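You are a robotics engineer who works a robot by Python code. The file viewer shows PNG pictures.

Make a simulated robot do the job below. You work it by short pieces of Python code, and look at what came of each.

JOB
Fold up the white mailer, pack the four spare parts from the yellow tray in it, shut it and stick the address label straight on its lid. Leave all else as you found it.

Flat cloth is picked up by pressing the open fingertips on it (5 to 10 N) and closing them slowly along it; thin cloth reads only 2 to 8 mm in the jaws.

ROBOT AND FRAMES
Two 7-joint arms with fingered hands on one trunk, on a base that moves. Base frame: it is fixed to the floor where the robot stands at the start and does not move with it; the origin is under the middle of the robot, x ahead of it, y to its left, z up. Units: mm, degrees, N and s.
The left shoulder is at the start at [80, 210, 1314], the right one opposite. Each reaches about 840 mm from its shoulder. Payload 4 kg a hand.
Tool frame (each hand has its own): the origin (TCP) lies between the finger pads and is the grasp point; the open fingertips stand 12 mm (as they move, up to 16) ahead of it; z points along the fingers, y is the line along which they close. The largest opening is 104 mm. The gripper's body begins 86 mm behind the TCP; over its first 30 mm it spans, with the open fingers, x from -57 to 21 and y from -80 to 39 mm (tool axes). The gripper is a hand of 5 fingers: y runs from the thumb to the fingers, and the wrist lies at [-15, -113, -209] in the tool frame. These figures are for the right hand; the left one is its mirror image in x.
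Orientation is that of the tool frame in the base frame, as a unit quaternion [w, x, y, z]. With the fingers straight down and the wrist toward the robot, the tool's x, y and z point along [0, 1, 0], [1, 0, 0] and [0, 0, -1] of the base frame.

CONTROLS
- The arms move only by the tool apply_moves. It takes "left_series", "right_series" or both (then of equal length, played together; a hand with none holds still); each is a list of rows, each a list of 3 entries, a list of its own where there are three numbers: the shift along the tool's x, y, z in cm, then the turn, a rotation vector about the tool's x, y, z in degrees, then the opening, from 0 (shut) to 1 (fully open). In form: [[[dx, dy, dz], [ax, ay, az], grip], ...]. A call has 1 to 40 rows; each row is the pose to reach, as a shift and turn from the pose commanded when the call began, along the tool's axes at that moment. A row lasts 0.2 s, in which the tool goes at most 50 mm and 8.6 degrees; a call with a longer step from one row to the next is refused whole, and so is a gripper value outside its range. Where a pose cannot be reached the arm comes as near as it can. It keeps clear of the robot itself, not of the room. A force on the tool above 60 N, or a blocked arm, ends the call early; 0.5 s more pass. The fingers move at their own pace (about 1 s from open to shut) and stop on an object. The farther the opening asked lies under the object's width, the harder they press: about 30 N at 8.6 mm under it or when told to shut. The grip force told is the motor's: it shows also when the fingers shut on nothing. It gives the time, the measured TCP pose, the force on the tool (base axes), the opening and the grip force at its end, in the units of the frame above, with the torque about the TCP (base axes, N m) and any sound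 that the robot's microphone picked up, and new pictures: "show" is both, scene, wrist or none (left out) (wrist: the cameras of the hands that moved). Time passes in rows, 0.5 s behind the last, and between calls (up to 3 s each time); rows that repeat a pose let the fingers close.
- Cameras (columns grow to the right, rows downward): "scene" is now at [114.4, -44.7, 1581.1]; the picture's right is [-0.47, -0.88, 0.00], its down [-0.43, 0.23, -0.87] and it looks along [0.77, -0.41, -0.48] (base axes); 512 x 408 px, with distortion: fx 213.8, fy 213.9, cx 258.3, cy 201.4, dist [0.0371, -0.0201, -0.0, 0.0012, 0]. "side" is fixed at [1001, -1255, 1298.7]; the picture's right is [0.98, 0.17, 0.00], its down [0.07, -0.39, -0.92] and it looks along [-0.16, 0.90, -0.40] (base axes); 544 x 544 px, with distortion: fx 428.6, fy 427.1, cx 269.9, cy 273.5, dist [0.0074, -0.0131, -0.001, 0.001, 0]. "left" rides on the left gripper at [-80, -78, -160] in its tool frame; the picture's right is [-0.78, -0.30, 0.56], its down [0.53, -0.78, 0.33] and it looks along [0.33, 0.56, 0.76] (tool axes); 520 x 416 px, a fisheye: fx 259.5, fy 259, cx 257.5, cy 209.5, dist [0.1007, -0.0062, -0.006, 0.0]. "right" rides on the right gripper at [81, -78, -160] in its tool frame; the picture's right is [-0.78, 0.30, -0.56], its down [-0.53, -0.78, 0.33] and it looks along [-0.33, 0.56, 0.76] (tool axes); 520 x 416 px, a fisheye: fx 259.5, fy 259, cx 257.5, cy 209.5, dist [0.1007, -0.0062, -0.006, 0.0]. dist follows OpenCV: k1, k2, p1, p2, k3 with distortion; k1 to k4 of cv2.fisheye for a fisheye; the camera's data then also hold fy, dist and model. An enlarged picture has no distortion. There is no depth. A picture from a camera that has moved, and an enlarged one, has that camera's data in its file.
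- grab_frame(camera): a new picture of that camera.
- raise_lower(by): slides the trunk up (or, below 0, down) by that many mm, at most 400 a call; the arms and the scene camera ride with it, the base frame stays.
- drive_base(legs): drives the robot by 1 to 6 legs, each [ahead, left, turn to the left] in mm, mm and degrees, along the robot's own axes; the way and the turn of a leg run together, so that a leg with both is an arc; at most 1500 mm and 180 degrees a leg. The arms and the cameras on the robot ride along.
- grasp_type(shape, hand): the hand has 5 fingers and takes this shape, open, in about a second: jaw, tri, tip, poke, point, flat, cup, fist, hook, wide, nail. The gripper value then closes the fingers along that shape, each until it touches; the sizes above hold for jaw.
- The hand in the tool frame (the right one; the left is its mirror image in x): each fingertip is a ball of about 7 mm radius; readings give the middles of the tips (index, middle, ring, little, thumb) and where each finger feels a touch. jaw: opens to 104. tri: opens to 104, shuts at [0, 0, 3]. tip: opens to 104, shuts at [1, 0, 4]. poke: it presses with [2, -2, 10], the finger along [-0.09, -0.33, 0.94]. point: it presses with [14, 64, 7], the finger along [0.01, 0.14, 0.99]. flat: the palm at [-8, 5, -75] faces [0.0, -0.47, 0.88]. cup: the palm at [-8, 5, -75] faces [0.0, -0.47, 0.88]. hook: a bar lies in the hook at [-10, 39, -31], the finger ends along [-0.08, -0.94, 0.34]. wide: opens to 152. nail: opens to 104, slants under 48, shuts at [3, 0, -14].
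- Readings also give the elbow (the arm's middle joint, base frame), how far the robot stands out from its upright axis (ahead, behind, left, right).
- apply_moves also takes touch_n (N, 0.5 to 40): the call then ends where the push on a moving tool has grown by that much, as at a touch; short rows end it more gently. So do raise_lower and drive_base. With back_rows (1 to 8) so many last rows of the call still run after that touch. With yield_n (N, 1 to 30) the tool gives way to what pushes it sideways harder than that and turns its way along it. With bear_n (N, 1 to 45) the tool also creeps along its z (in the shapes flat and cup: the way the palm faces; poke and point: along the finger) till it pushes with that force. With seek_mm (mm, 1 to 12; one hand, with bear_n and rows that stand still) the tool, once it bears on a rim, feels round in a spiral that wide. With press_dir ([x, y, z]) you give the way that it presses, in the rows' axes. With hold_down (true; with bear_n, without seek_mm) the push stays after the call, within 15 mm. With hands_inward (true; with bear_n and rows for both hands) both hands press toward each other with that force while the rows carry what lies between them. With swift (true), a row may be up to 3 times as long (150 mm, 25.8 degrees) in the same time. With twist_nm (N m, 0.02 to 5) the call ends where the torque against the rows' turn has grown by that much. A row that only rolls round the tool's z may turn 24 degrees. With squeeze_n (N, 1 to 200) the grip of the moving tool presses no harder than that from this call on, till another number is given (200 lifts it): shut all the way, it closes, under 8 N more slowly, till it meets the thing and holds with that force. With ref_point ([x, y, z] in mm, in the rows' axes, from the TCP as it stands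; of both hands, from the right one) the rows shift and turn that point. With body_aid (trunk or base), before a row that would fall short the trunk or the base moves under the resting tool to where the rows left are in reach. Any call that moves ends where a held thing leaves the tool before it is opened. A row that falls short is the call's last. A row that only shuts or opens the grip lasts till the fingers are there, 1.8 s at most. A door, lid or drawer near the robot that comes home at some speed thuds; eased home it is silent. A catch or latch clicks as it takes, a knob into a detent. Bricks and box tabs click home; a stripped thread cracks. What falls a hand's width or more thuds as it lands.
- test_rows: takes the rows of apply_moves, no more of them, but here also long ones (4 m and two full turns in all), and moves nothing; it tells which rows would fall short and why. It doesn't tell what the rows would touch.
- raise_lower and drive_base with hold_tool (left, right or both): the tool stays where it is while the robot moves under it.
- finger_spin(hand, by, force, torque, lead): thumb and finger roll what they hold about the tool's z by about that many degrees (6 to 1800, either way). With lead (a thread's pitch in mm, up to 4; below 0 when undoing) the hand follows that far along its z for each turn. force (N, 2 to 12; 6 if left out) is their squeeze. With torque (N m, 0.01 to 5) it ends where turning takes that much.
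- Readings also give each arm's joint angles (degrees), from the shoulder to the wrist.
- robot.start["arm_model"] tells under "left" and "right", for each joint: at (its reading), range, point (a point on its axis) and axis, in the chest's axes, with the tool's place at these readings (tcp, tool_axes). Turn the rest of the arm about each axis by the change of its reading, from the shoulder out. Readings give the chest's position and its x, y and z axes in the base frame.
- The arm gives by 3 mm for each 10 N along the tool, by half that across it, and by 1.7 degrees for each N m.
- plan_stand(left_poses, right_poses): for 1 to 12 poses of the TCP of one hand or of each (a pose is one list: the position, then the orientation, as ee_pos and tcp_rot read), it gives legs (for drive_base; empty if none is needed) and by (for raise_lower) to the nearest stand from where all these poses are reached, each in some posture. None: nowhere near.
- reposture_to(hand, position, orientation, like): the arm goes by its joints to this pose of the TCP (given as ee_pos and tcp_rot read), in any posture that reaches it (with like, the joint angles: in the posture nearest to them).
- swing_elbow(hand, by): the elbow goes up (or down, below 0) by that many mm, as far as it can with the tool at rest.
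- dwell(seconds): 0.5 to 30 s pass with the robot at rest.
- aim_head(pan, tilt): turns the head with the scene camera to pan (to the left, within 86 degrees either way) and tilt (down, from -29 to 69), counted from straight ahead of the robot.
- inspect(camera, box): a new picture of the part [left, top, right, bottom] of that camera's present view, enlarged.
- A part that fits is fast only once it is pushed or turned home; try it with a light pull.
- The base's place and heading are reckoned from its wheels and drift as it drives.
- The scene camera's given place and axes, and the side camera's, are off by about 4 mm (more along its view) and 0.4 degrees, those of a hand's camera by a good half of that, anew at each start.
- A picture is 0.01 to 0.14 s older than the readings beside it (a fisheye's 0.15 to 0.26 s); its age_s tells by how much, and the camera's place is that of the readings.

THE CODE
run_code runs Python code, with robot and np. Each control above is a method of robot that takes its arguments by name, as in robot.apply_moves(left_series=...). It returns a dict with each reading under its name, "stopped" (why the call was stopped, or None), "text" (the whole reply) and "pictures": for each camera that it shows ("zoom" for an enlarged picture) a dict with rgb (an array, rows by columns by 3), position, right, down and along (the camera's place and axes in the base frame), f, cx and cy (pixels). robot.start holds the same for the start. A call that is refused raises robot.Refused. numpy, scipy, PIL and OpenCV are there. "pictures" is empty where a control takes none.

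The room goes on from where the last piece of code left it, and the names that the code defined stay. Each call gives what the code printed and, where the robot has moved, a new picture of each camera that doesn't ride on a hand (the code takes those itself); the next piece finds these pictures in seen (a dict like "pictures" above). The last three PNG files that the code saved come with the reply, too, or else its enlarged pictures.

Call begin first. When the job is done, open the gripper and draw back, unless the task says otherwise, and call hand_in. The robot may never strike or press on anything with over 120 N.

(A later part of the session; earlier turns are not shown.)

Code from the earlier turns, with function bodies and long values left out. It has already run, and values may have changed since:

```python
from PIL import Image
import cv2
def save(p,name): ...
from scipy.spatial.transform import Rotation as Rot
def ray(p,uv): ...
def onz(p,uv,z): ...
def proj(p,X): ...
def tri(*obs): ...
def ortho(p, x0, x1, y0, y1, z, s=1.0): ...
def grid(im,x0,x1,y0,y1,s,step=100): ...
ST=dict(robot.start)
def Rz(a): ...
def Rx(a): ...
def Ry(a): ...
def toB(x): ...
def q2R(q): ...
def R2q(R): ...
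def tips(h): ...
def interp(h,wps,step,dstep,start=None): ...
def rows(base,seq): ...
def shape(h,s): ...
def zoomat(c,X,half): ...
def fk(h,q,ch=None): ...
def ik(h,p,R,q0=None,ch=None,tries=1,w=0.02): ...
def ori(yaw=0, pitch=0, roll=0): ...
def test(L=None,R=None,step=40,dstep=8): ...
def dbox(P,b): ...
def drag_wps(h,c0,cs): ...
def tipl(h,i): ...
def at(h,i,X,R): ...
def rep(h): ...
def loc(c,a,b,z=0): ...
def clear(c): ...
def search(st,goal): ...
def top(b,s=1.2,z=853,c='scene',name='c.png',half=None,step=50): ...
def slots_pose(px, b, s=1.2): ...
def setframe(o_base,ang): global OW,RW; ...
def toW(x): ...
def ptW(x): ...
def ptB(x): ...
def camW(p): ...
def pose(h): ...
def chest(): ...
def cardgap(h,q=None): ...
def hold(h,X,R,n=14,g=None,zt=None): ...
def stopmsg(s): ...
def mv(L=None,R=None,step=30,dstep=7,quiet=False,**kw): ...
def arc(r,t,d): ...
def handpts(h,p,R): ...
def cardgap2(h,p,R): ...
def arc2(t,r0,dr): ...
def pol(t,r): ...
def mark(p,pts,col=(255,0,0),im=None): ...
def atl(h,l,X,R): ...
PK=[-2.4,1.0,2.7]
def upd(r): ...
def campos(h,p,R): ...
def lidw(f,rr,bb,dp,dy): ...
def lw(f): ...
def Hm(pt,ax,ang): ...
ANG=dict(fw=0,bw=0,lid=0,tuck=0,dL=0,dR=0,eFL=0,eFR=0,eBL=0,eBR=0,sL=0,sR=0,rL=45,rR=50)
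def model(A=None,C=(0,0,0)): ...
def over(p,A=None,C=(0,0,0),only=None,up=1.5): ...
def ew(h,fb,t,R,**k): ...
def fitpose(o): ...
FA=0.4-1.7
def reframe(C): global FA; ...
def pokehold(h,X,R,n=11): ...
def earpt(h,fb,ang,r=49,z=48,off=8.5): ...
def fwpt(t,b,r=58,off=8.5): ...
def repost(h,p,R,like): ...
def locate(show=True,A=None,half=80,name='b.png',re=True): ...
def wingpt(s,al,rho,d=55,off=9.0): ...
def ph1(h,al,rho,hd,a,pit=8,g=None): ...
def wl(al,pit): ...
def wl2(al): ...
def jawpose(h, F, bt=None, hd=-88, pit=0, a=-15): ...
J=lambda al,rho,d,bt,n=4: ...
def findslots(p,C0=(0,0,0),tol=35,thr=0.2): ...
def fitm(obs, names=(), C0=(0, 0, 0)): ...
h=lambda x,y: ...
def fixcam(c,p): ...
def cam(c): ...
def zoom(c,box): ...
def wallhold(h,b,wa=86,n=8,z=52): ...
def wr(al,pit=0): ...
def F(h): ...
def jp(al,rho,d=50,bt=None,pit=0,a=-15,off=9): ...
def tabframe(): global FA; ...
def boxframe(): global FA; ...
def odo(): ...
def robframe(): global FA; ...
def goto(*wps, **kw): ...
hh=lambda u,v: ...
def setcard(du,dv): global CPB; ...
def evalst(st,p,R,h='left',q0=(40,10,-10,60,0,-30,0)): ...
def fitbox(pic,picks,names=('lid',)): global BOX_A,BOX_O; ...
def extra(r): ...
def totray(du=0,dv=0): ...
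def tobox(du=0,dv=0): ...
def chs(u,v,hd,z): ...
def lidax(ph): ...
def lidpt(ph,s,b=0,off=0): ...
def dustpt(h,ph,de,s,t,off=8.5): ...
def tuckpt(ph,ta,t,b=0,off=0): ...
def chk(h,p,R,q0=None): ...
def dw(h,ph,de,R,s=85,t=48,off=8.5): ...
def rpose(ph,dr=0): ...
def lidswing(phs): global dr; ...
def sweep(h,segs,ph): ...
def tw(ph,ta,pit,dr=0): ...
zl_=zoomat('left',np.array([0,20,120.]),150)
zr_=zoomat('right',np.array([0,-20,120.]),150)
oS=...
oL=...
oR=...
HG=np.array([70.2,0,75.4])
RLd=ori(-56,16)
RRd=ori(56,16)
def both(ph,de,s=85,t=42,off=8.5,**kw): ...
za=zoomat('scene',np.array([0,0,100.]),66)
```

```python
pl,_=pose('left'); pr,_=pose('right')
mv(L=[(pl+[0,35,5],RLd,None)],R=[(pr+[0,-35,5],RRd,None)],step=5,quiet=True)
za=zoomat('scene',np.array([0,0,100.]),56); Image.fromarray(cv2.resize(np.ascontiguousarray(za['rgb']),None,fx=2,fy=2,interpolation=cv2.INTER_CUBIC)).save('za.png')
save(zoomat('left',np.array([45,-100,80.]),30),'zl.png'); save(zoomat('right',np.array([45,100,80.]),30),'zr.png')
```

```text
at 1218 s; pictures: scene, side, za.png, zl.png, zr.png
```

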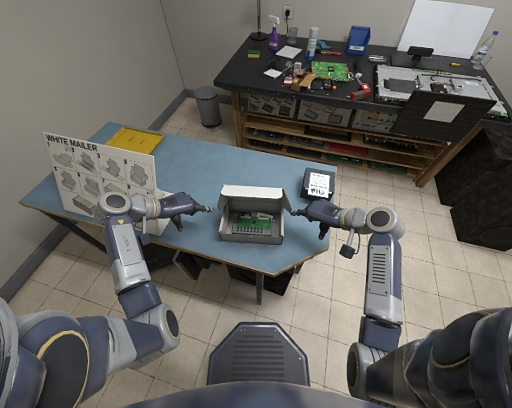

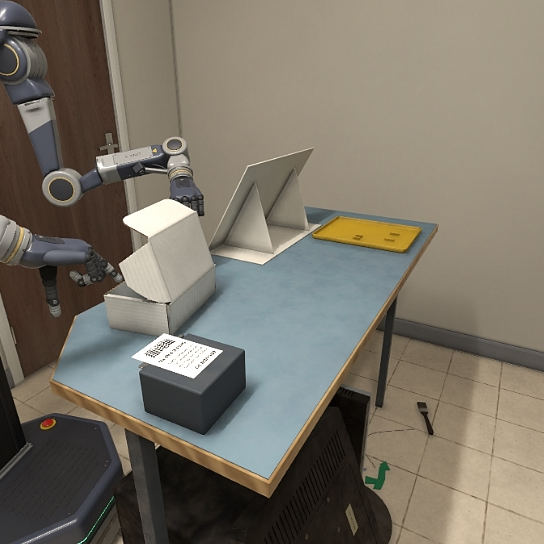

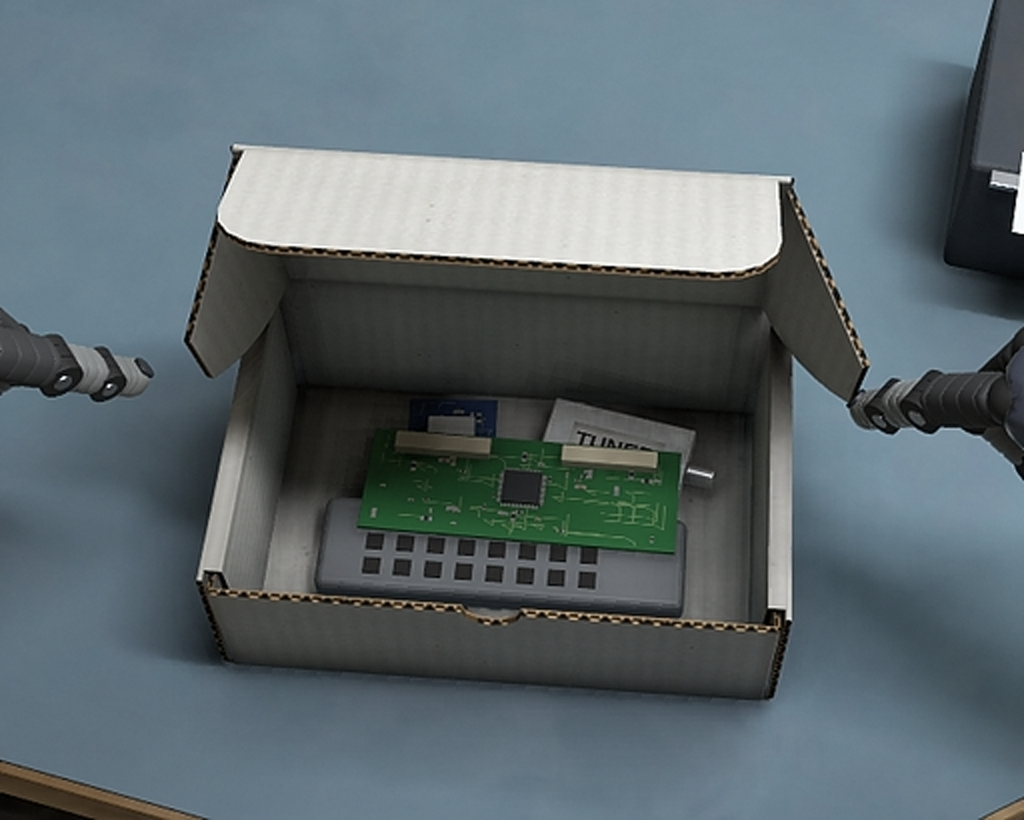

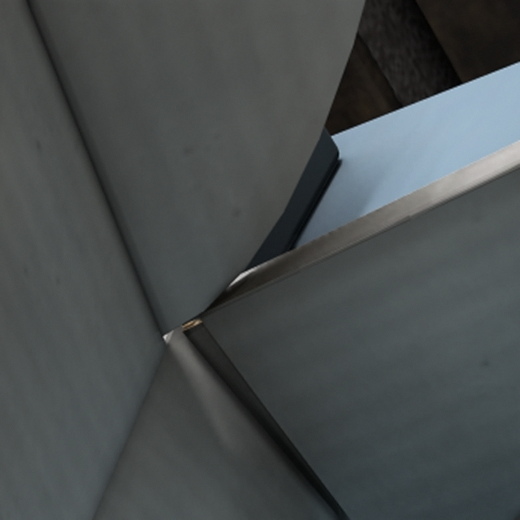

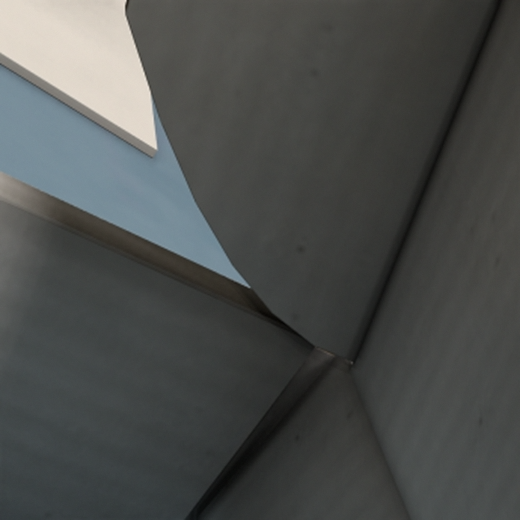

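```python
pr,_=pose('right')
mv(R=[(pr+[-10,-30,40],RRd,None),(np.array([-15,-175,235.]),ori(52,30),None)],step=20,quiet=True)
shape('right','jaw'); GD=0.5
mv(R=[(None,None,GD,4)],quiet=True)
p,Rm=pose('right'); T=(tips('right')-p)@Rm; LI,LT=T[0],T[4]; print(T.round(1))
def dpose(ph,de=94,si=114,st=88,tt=36,offi=8.5):
    Th=dustpt('right',ph,de,st,tt); L_=np.linalg.norm(LI-LT); I0=lidpt(ph,si,0,offi)
    db=np.sqrt(L_**2-np.sum((I0-Th)[[0,2]]**2)); I0[1]=Th[1]+db
    Rn=Ry(-(70-ph))@ori(52,31); a_=Rn@(LI-LT); b_=I0-Th
    ax=np.cross(a_,b_); ang=np.arcsin(np.linalg.norm(ax)/L_**2); R_=Rot.from_rotvec(ax/np.linalg.norm(ax)*ang).as_matrix()@Rn
    return (Th-R_@LT,R_,GD),I0
q=None
for ph in(75,60,46): w,I0=dpose(ph); print(I0.round()); q=chk('right',w[0],w[1],q)
w,_=dpose(75); zt=w[1][:,2]
mv(R=[(w[0]+[4,-16,0]-zt*55,w[1],0.72)],step=20,quiet=True)
r=mv(R=[(w[0]+[4,-16,0],w[1],0.72)],step=6,touch_n=2)
mv(L=[dw('left',72,72,RLd,85,38,14)],step=10,quiet=True)
save(zoomat('side',np.array([10,0,140.]),90),'zs.png'); save(zoomat('right',np.array([20,-80,150.]),130),'zr.png')
```

```text
[[  5.6  33.6   3.8]
 [-10.4  32.1   4. ]
 [-27.6  33.6   0.7]
 [-42.   36.4 -11.4]
 [  0.1 -32.5   2.7]]
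[ 49. -62. 188.]
right [ 31. -87. 171.] e 0.0 q [39, 10, -39, 92, 64, -53, -54] mar 55 card [727, 598, 423] 393.0 elb [-382. -288.  208.]
[ 21. -62. 178.]
right [  8. -87. 158.] e 0.0 q [42, -3, -36, 93, 77, -51, -87] mar 54 card [720, 609, 428] 401.0 elb [-437. -245.  208.]
[ -3. -62. 163.]
right [-10. -87. 140.] e 0.0 q [46, -10, -34, 87, 94, -56, -119] mar 53 card [714, 615, 433] 408.0 elb [-463. -217.  214.]
R p=[  36.1 -101.9  171.9] F=[ 0.  -0.2 -0.3] op=73.0 idx=[ 60.1 -71.5 194.3] th=[  10.4 -125.5  143.9] q=[40, 10, -38, 92, 66, -55, -56] err=1.4/0.2
at 1231 s; pictures: scene, side, zs.png, zr.png
```

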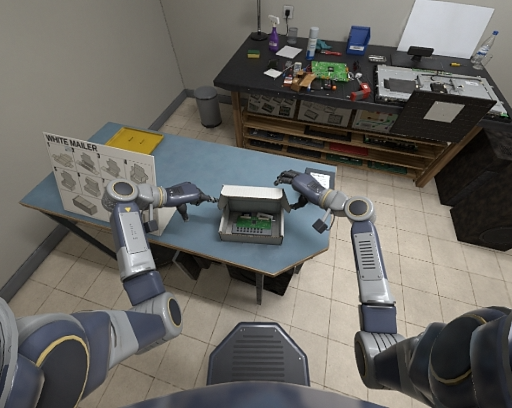

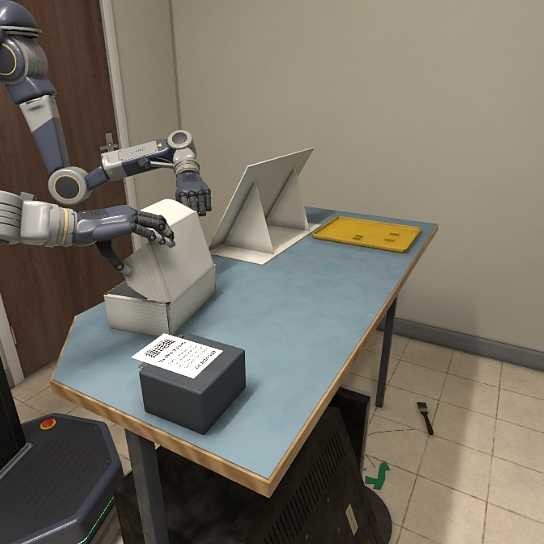

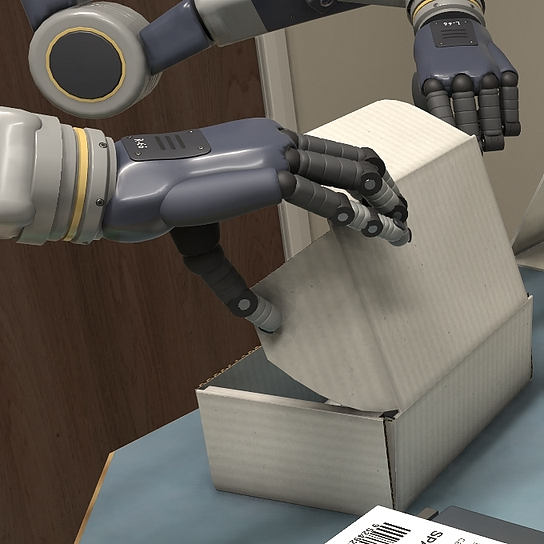

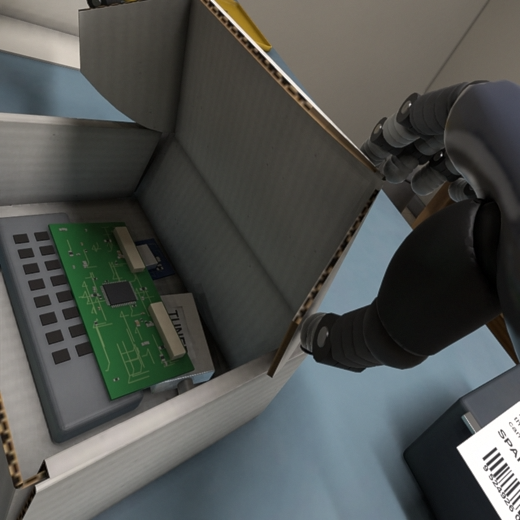

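```python
w,_=dpose(75)
mv(R=[(w[0],w[1],GD,7)],L=[dw('left',72,95,RLd,85,38)+(None,7) if len(dw('left',72,95,RLd,85,38))==2 else dw('left',72,95,RLd,85,38)[:2]+(None,7)],step=3,squeeze_n=200)
w,_=dpose(69)
mv(R=[w],L=[dw('left',68,95,RLd,85,38)],step=3)
za=zoomat('scene',np.array([0,0,100.]),56); Image.fromarray(over(za,{'dL':90,'dR':90,'lid':92.5-68},only=['d','lid'],up=2)).save('za.png')
save(zoomat('left',np.array([20,60,100.]),110),'zl.png'); save(zoomat('right',np.array([20,-60,100.]),110),'zr.png')
```

```text
ex {'lT': 'I', 'rT': 'IT'}
L p=[-23.5 150.5 131.2] F=[0.4 1.1 0. ] op=103.8 idx=[  8.  102.4 145.6] th=[-54.3 197.7 112.7] q=[7, 17, 16, 87, -132, 92, 105] err=1.3/0.3
R p=[ 30.  -86.6 171. ] F=[ 0.3 -2.3 -0.1] op=54.0 idx=[ 46.4 -62.3 186.9] th=[   9.  -106.4  147.7] q=[38, 9, -38, 92, 64, -53, -54] err=1.4/0.2
  ex {'lT': 'I', 'rT': 'IT'}
L p=[-29.9 150.3 124.9] F=[-0.9  0.5 -0.3] op=102.4 idx=[  1.2 104.8 137.3] th=[-61.2 197.2 106.5] q=[7, 16, 16, 88, -132, 91, 104] err=0.9/0.3
R p=[ 21.3 -87.1 165.6] F=[ 0.6 -1.3  0.3] op=38.4 idx=[ 31.8 -66.8 178.4] th=[   6.8 -103.4  144.1] q=[40, 4, -38, 94, 67, -51, -65] err=1.2/0.6
at 1234 s; pictures: scene, side, za.png, zl.png, zr.png
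```

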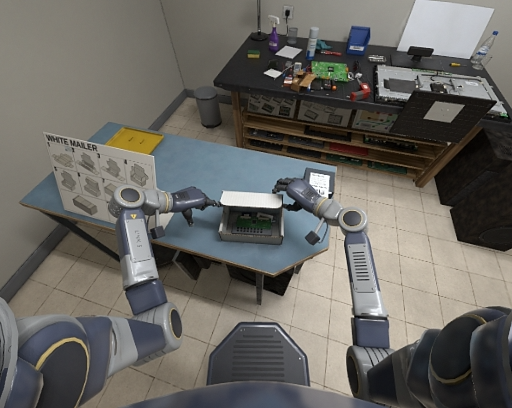

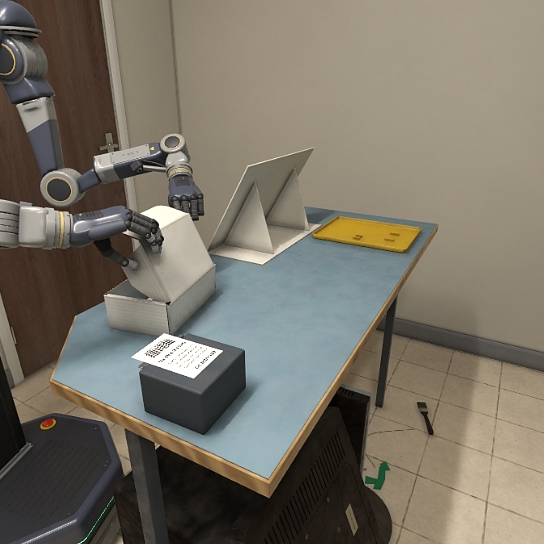

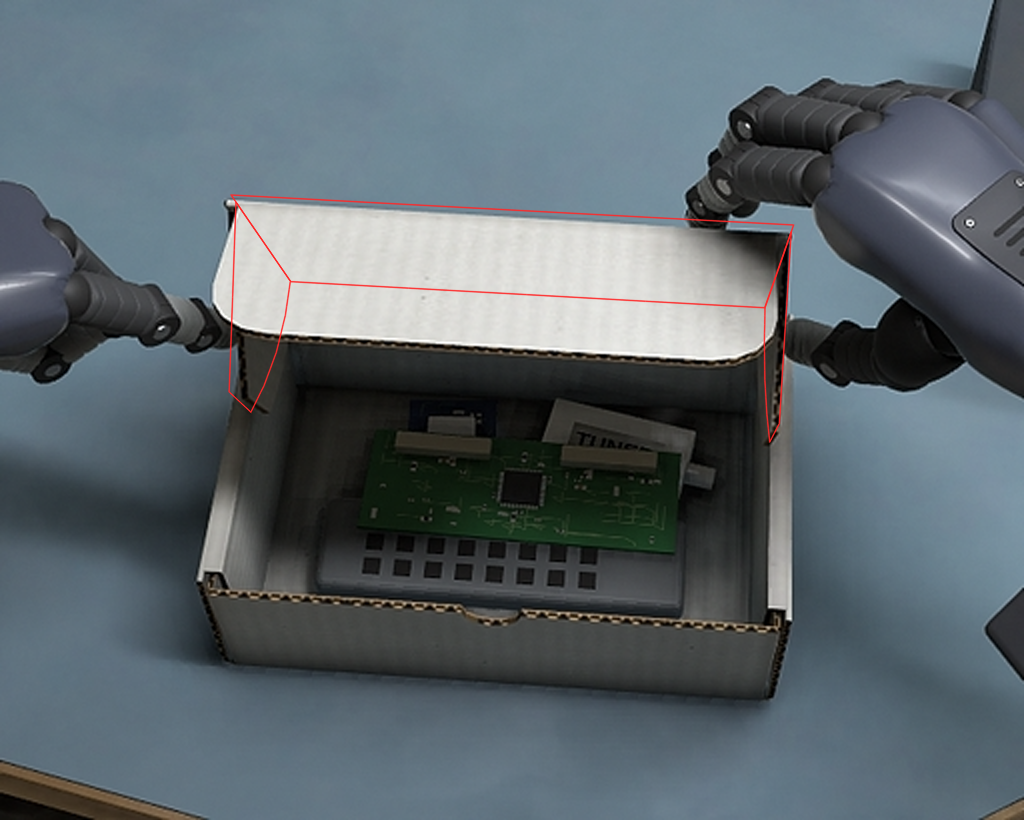

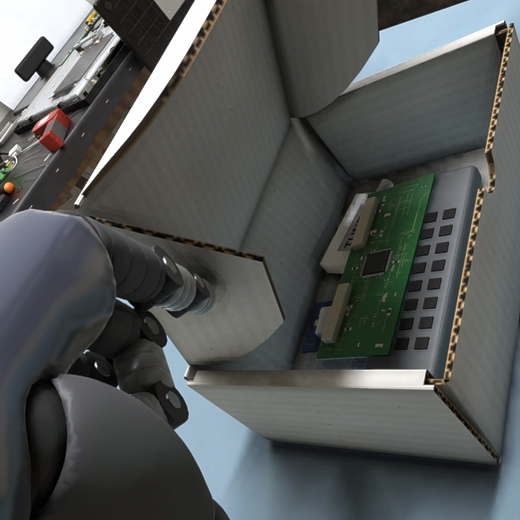

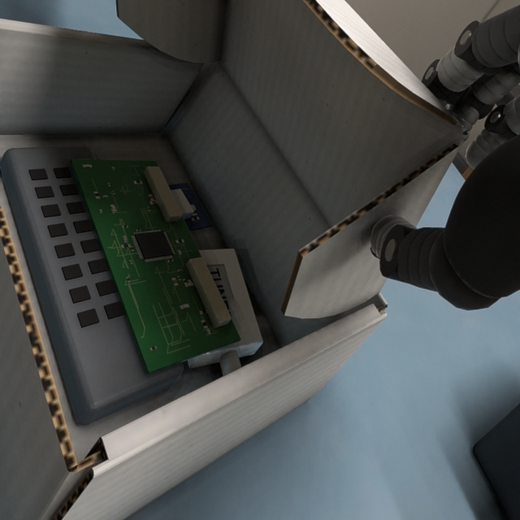

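```python
print(ST['right_gripper_force'])
for ph in (63,57,51,46):
    w,_=dpose(ph)
    r=mv(R=[w],L=[dw('left',ph-2,94,RLd,85,36)],step=3)
    if r['stopped'] or F('left')>5 or F('right')>6: break
za=zoomat('scene',np.array([0,0,100.]),56); Image.fromarray(over(za,{'dL':90,'dR':90,'lid':92.5-44},only=['d','lid','tuck'],up=2)).save('za.png')
save(zoomat('left',np.array([0,60,100.]),130),'zl.png'); save(zoomat('right',np.array([0,-60,100.]),130),'zr.png')
```

```text
0.7
  ex {'lT': 'I', 'rT': 'IT'}
L p=[-33.6 150.1 120.8] F=[-0.9  1.9  0. ] op=102.9 idx=[ -2.4 103.8 134.2] th=[-64.9 197.  102.5] q=[7, 14, 16, 88, -132, 91, 104] err=1.4/0.3
R p=[ 11.8 -87.3 162.7] F=[ 1.1 -0.8  1.5] op=39.3 idx=[ 20.8 -67.2 176.8] th=[  -0.3 -103.3  139.6] q=[41, -1, -36, 94, 74, -50, -80] err=1.7/0.4
  ex {'lT': 'I', 'rT': 'IT'}
L p=[-38.2 150.9 109.4] F=[0.3 1.4 0.1] op=104.1 idx=[ -6.  102.2 124.7] th=[-69.2 198.1  91.1] q=[7, 13, 16, 87, -131, 90, 102] err=1.8/0.3
R p=[  4.8 -87.8 153.7] F=[-0.3 -1.4  1.4] op=39.2 idx=[ 12.3 -67.5 168.5] th=[  -4.8 -104.   129.6] q=[42, -5, -34, 92, 80, -51, -93] err=1.8/0.4
  ex {'lT': 'I', 'rT': 'IT'}
L p=[-45.9 150.9 101.4] F=[ 0.4  0.8 -0.1] op=99.7 idx=[-17.6 106.6 113. ] th=[-76.9 197.9  82.6] q=[7, 12, 16, 87, -130, 89, 100] err=1.8/0.4
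R p=[ -5.  -86.9 147.4] F=[ 0.  -1.5  1.4] op=39.3 idx=[  0.9 -66.6 162.9] th=[ -11.8 -103.2  122.4] q=[43, -9, -33, 90, 88, -53, -108] err=0.6/0.3
  ex {'lT': 'I', 'rT': 'IT'}
L p=[-43.8 149.6  95.2] F=[-0.9  2.  -1. ] op=104.0 idx=[-12.1 102.8 109.6] th=[-74.8 196.6  76.5] q=[7, 12, 16, 86, -130, 88, 100] err=2.6/0.3
R p=[-11.2 -86.1 141.2] F=[ 1.1 -1.7  2.1] op=39.4 idx=[ -5.9 -65.6 157.3] th=[ -16.  -102.1  115.5] q=[44, -10, -32, 87, 94, -55, -119] err=1.4/0.4
at 1239 s; pictures: scene, side, za.png, zl.png, zr.png
```

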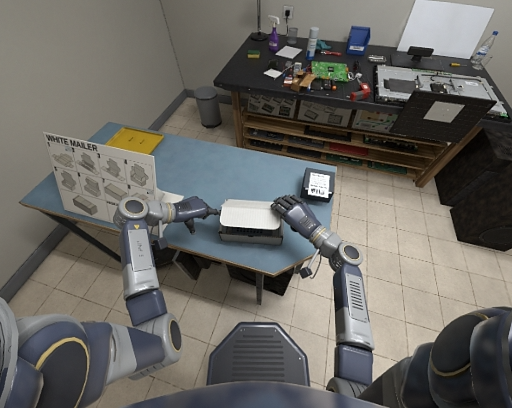

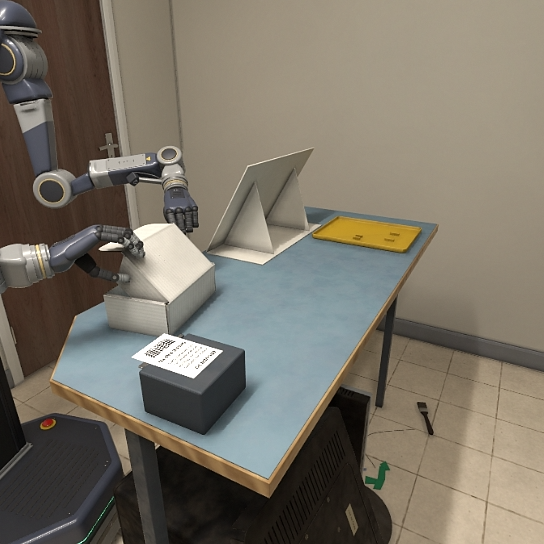

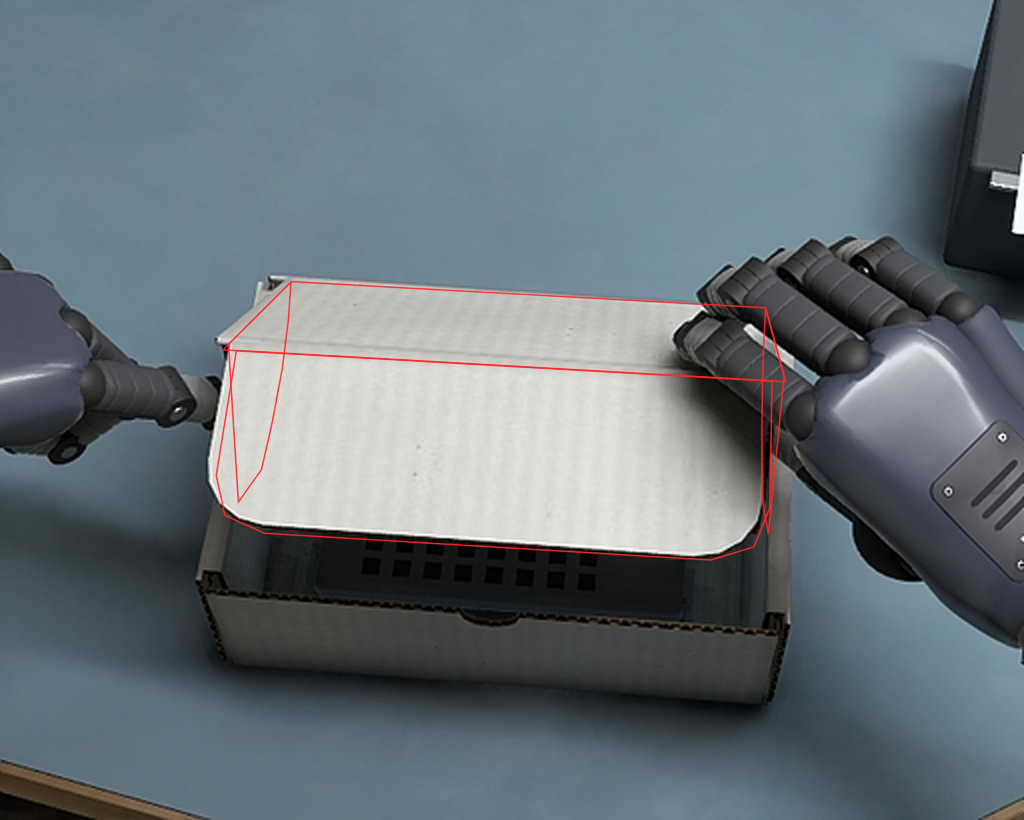

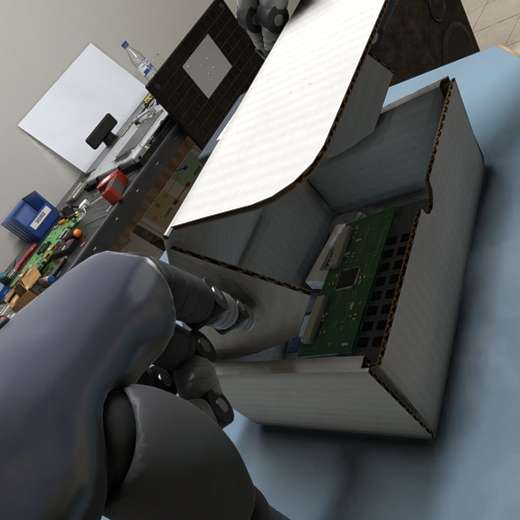

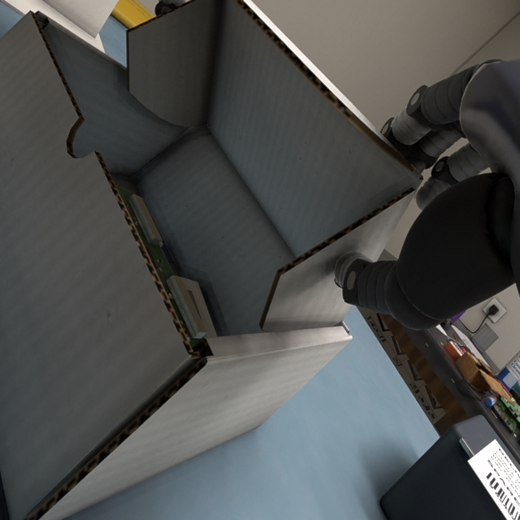

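```python
pl,_=pose('left')
mv(L=[(pl+[-5,25,8],RLd,None),(np.array([-115,175,185.]),ori(-45,28),None)],step=15,quiet=True)
p,RRc=pose('right'); I_=tips('right')[0]; es,en=lidax(44.5); print('index s,off',((I_-HG)@es).round(1),(-(I_-HG)@en).round(1))
mv(R=[(p+[0,-16,0],RRc,None)],step=3)
shape('left','poke')
RT_=ori(-22,48)
def tp(ph,ta,t=44,off=8.5,b=8): return atl('left',PK,tuckpt(ph,ta,t,b,off),RT_)
q=None
for ph,ta in((44,45),(44,100),(26,100)): q=chk('left',tp(ph,ta)[0],RT_,q)
print(campos('right',*pose('right')),campos('left',tp(44,100)[0],RT_))
mv(L=[(tp(44,50,off=45)[0]+[-25,50,0],ori(-30,42),None),tp(44,50,off=22)],step=20)
za=zoomat('scene',np.array([0,0,100.]),56); Image.fromarray(over(za,{'dL':90,'dR':90,'lid':92.5-44.5},only=['lid','tuck','fw'],up=2)).save('za.png')
save(zoomat('right',np.array([-30,-20,110.]),150),'zr.png')
```

```text
index s,off 111.6 4.8
  ex {'rT': 'I'}
  STOP stopped in row 5 (right hand): the held thing left the tool of 6
R p=[ -9.8 -94.5 140.1] F=[ 0.1  0.2 -0.1] op=51.9 idx=[ -1.7 -68.5 165.6] th=[ -16.6 -112.1  110.6] q=[45, -10, -31, 87, 94, -56, -119] err=7.9/0.0
left [-69.  11. 174.] e 0.0 q [19, -27, -25, 108, -97, 21, 84] mar 39 card [588, 367, 325] 270.0 elb [-578.  113.  246.]
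left [-57.  11. 135.] e 0.0 q [25, -25, -28, 99, -84, 24, 69] mar 41 card [588, 345, 314] 260.0 elb [-562.  103.  240.]
left [-69.  11.  93.] e 0.0 q [32, -27, -29, 91, -74, 31, 54] mar 39 card [588, 340, 314] 261.0 elb [-561.   83.  245.]
[-193.  -161.2  149.7] [-245.2    1.1  184.1]
  ex {'rT': 'I'}
L p=[-71.   13.  183.7] F=[ 0.   0.4 -0.4] op=0.0 idx=[-69.5  10.6 182. ] th=[-103.4   19.7  210.2] q=[5, -26, -16, 110, -98, 16, 90] err=1.8/0.1
at 1247 s; pictures: scene, side, za.png, zr.png
```

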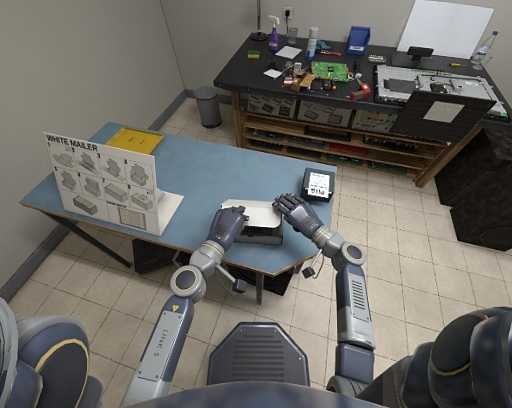

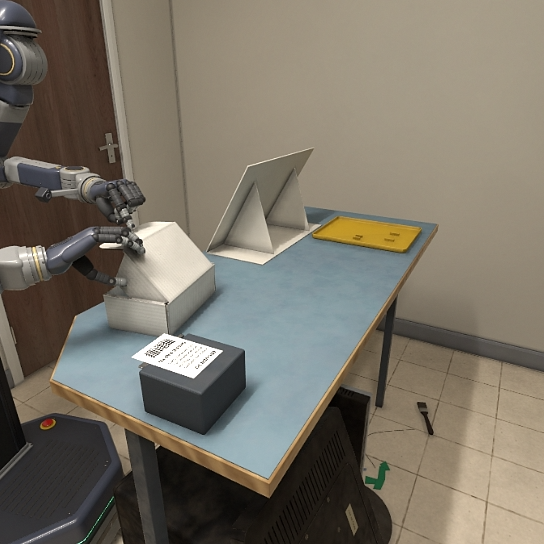

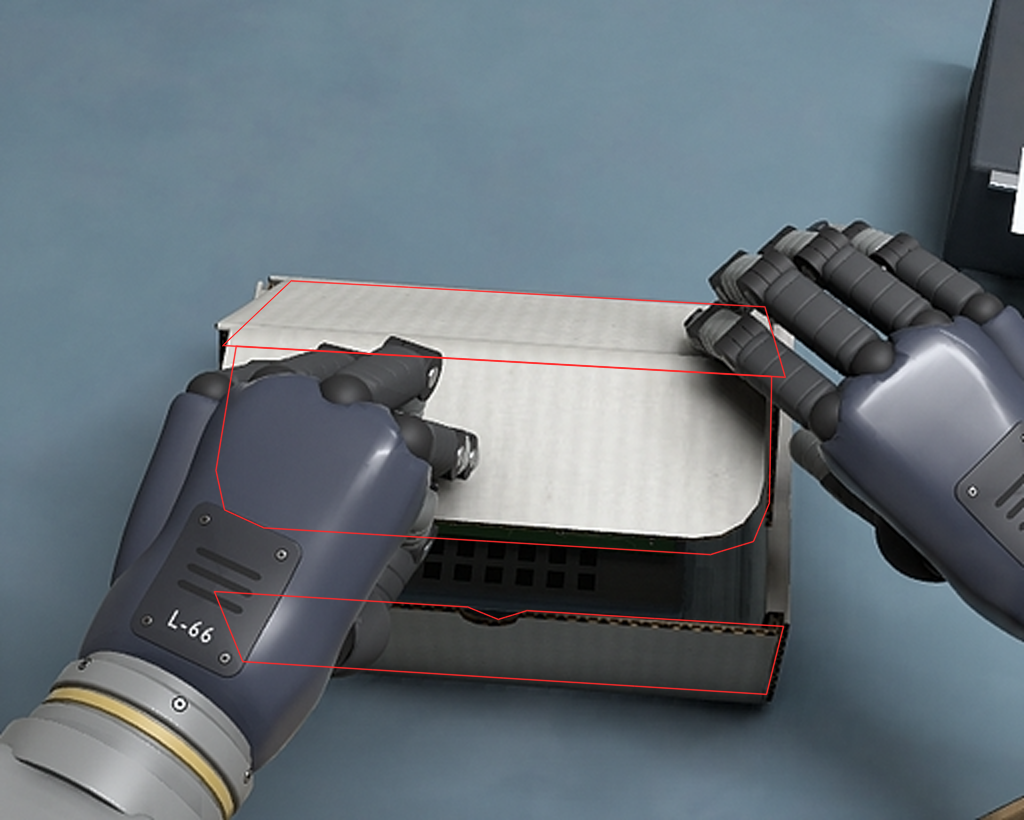

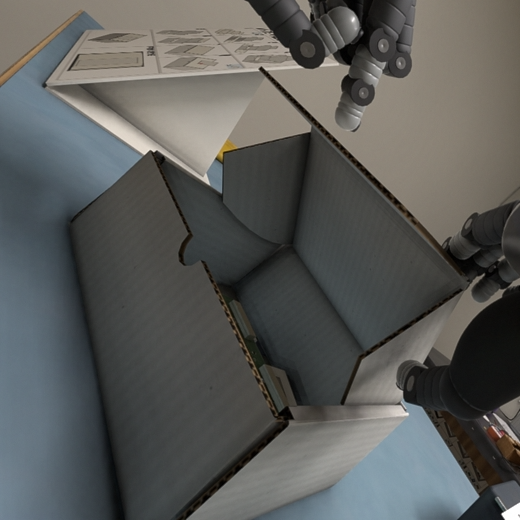

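```python
p,RRc=pose('right'); LIr=RRc.T@(tips('right')[0]-p)
def rp(ph,s=112,b=-76,off=7.5): return atl('right',LIr,lidpt(ph,s,b,off),RRc)
mv(R=[rp(45)],step=3,quiet=True); mv(R=[rp(42)],step=3)
for ta in (62,75,88,99):
    r=mv(L=[tp(42,ta)],step=4)
    if r['stopped'] or F('left')>6: break
print(rep('right'))
za=zoomat('scene',np.array([0,0,100.]),56); Image.fromarray(over(za,{'dL':90,'dR':90,'lid':92.5-42,'tuck':ta},only=['lid','tuck','fw'],up=2)).save('za.png')
zr_=zoomat('right',np.array([-50,-20,100.]),130); Image.fromarray(over(zr_,{'dL':90,'dR':90,'lid':92.5-42,'tuck':ta},only=['lid','tuck','fw'],up=2)).save('zr.png')
save(zoomat('side',np.array([-20,0,100.]),70),'zs.png')
```

```text
ex {'rT': 'I'}
R p=[ -14.6 -101.3  134.4] F=[0.6 1.5 1.5] op=52.2 idx=[ -8.2 -76.6 157.3] th=[ -21.3 -118.7  104.8] q=[45, -10, -30, 86, 94, -59, -120] err=1.3/0.2
  ex {'lT': 'I', 'rT': 'I'}
L p=[-73.3   9.3 155.8] F=[0.  0.8 0.9] op=0.0 idx=[-71.9   6.9 154.1] th=[-105.7   16.   182.3] q=[8, -26, -18, 105, -82, 17, 72] err=2.3/0.1
  ex {'lT': 'I'}
L p=[-71.   10.  147.4] F=[-1.4 -0.2  3.5] op=0.0 idx=[-69.6   7.3 144.8] th=[-104.    15.9  172.8] q=[9, -26, -18, 103, -80, 18, 69] err=2.1/0.4
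  ex {'lT': 'I'}
L p=[-64.4  12.8 139.6] F=[-3.4 -0.6  3.1] op=0.0 idx=[-60.7   9.5 139.1] th=[-96.5  19.2 165. ] q=[12, -24, -19, 101, -76, 19, 65] err=2.5/0.3
  ex {'lT': 'I'}
L p=[-58.7  12.  130.4] F=[-2.6 -0.5  2.5] op=0.0 idx=[-57.4   9.1 128.8] th=[-90.8  18.6 155.8] q=[13, -23, -20, 98, -74, 20, 63] err=1.2/0.1
R p=[-15.9 -99.7 132.7] F=[-1.2 -0.6  1. ] op=51.7 idx=[ -9.6 -74.5 154.9] th=[ -22.6 -117.2  103.1] q=[45, -10, -30, 86, 94, -59, -120]
at 1254 s; pictures: scene, side, za.png, zr.png, zs.png
```

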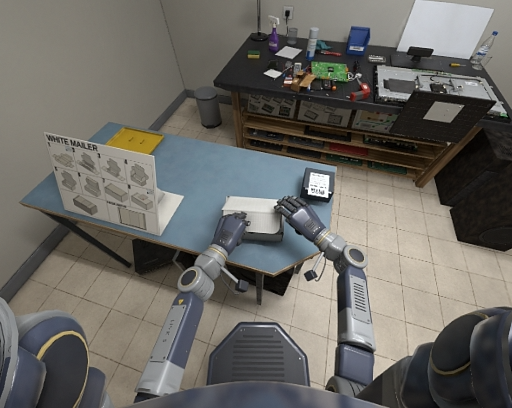

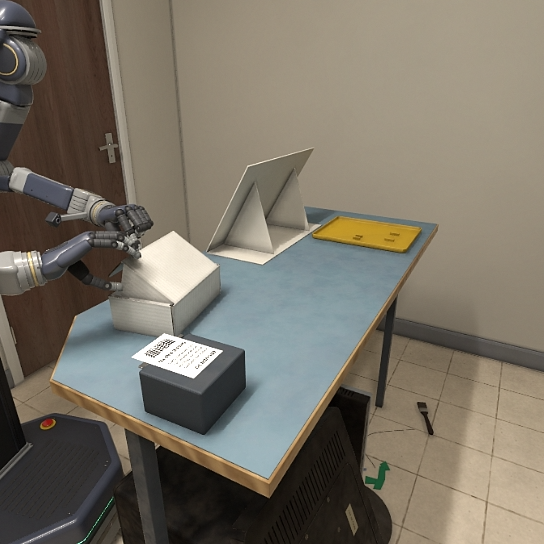

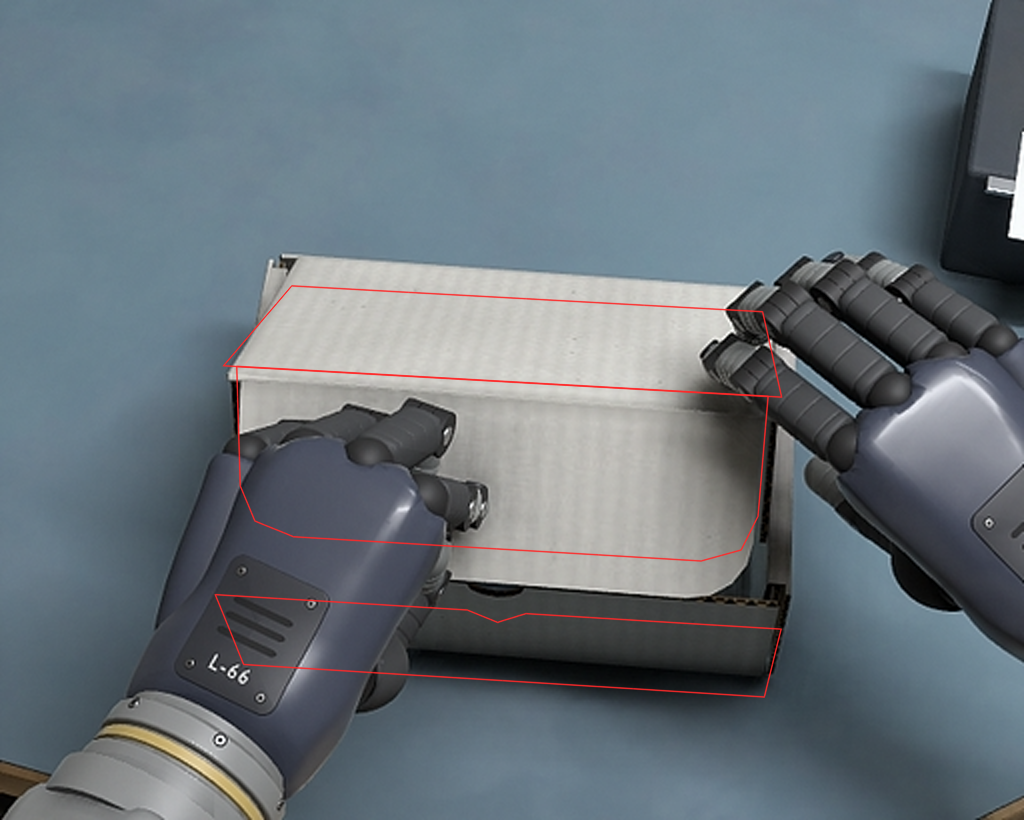

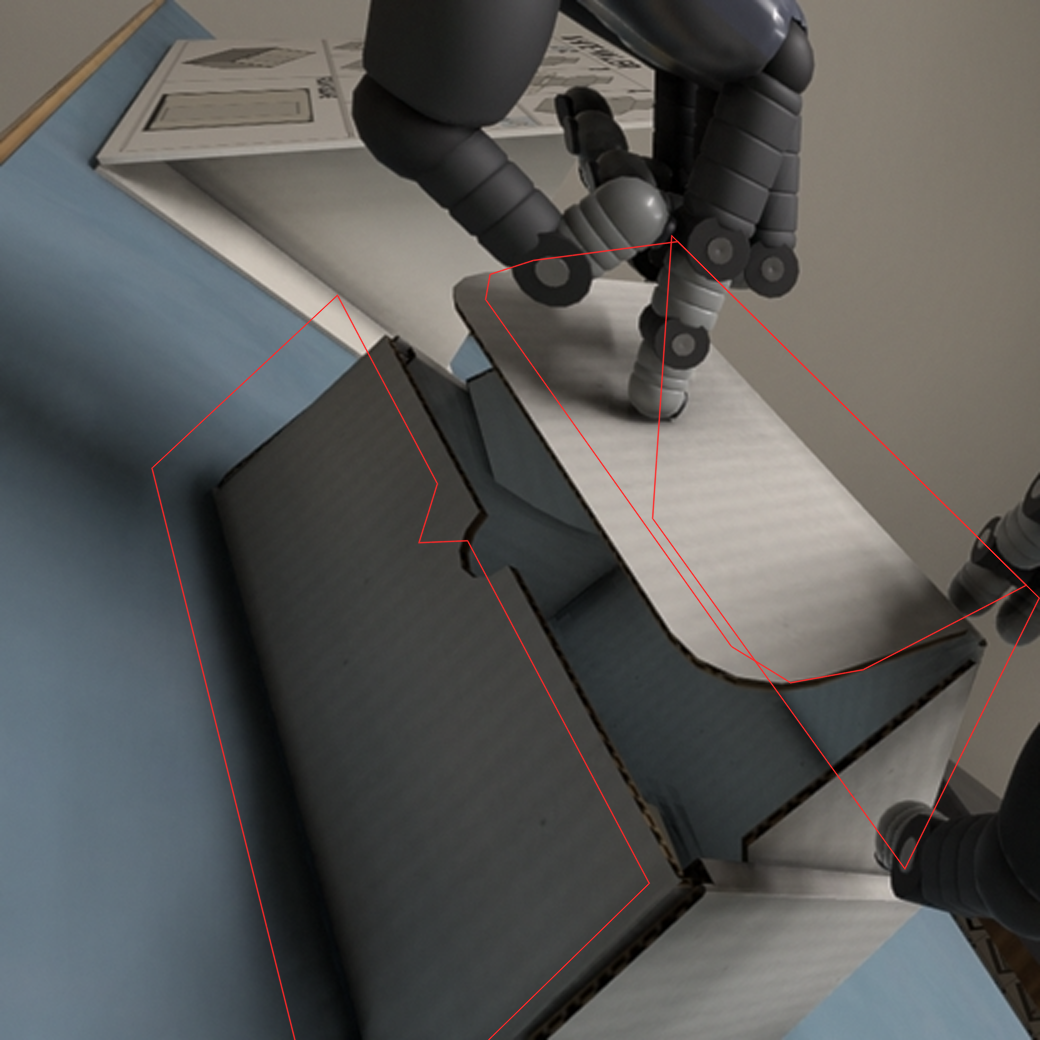

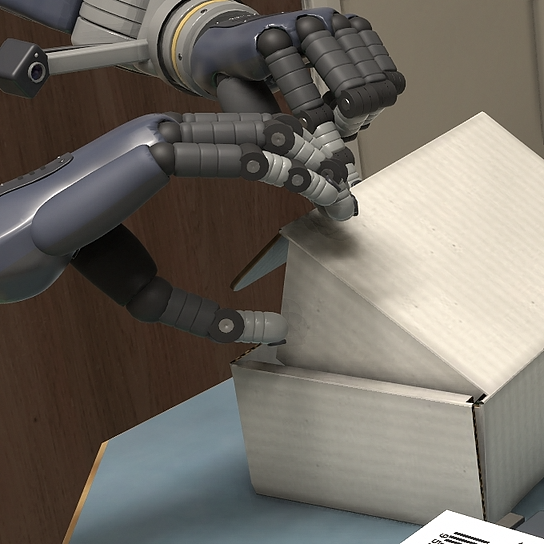

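```python
pl,_=pose('left'); pr,_=pose('right')
mv(L=[(pl+[-14,0,24],RT_,None)],step=4,quiet=True)
mv(R=[(pr+[8,-12,22],RRc,None),(pr+[0,-70,45],RRc,None)],step=6,quiet=True)
mv(L=[(pl+[-45,50,45],RT_,None)],step=15,quiet=True)
za=zoomat('scene',np.array([10,0,90.]),56); Image.fromarray(cv2.resize(np.ascontiguousarray(za['rgb']),None,fx=2,fy=2,interpolation=cv2.INTER_CUBIC)).save('za.png')
zl_=zoomat('left',np.array([-20,0,90.]),150); zr_=zoomat('right',np.array([-20,-20,100.]),150)
for nm,z_ in(('zl.png',zl_),('zr.png',zr_)): Image.fromarray(cv2.resize(np.ascontiguousarray(z_['rgb']),None,fx=2,fy=2,interpolation=cv2.INTER_CUBIC)).save(nm)
```

```text
at 1261 s; pictures: scene, side, za.png, zl.png, zr.png
```

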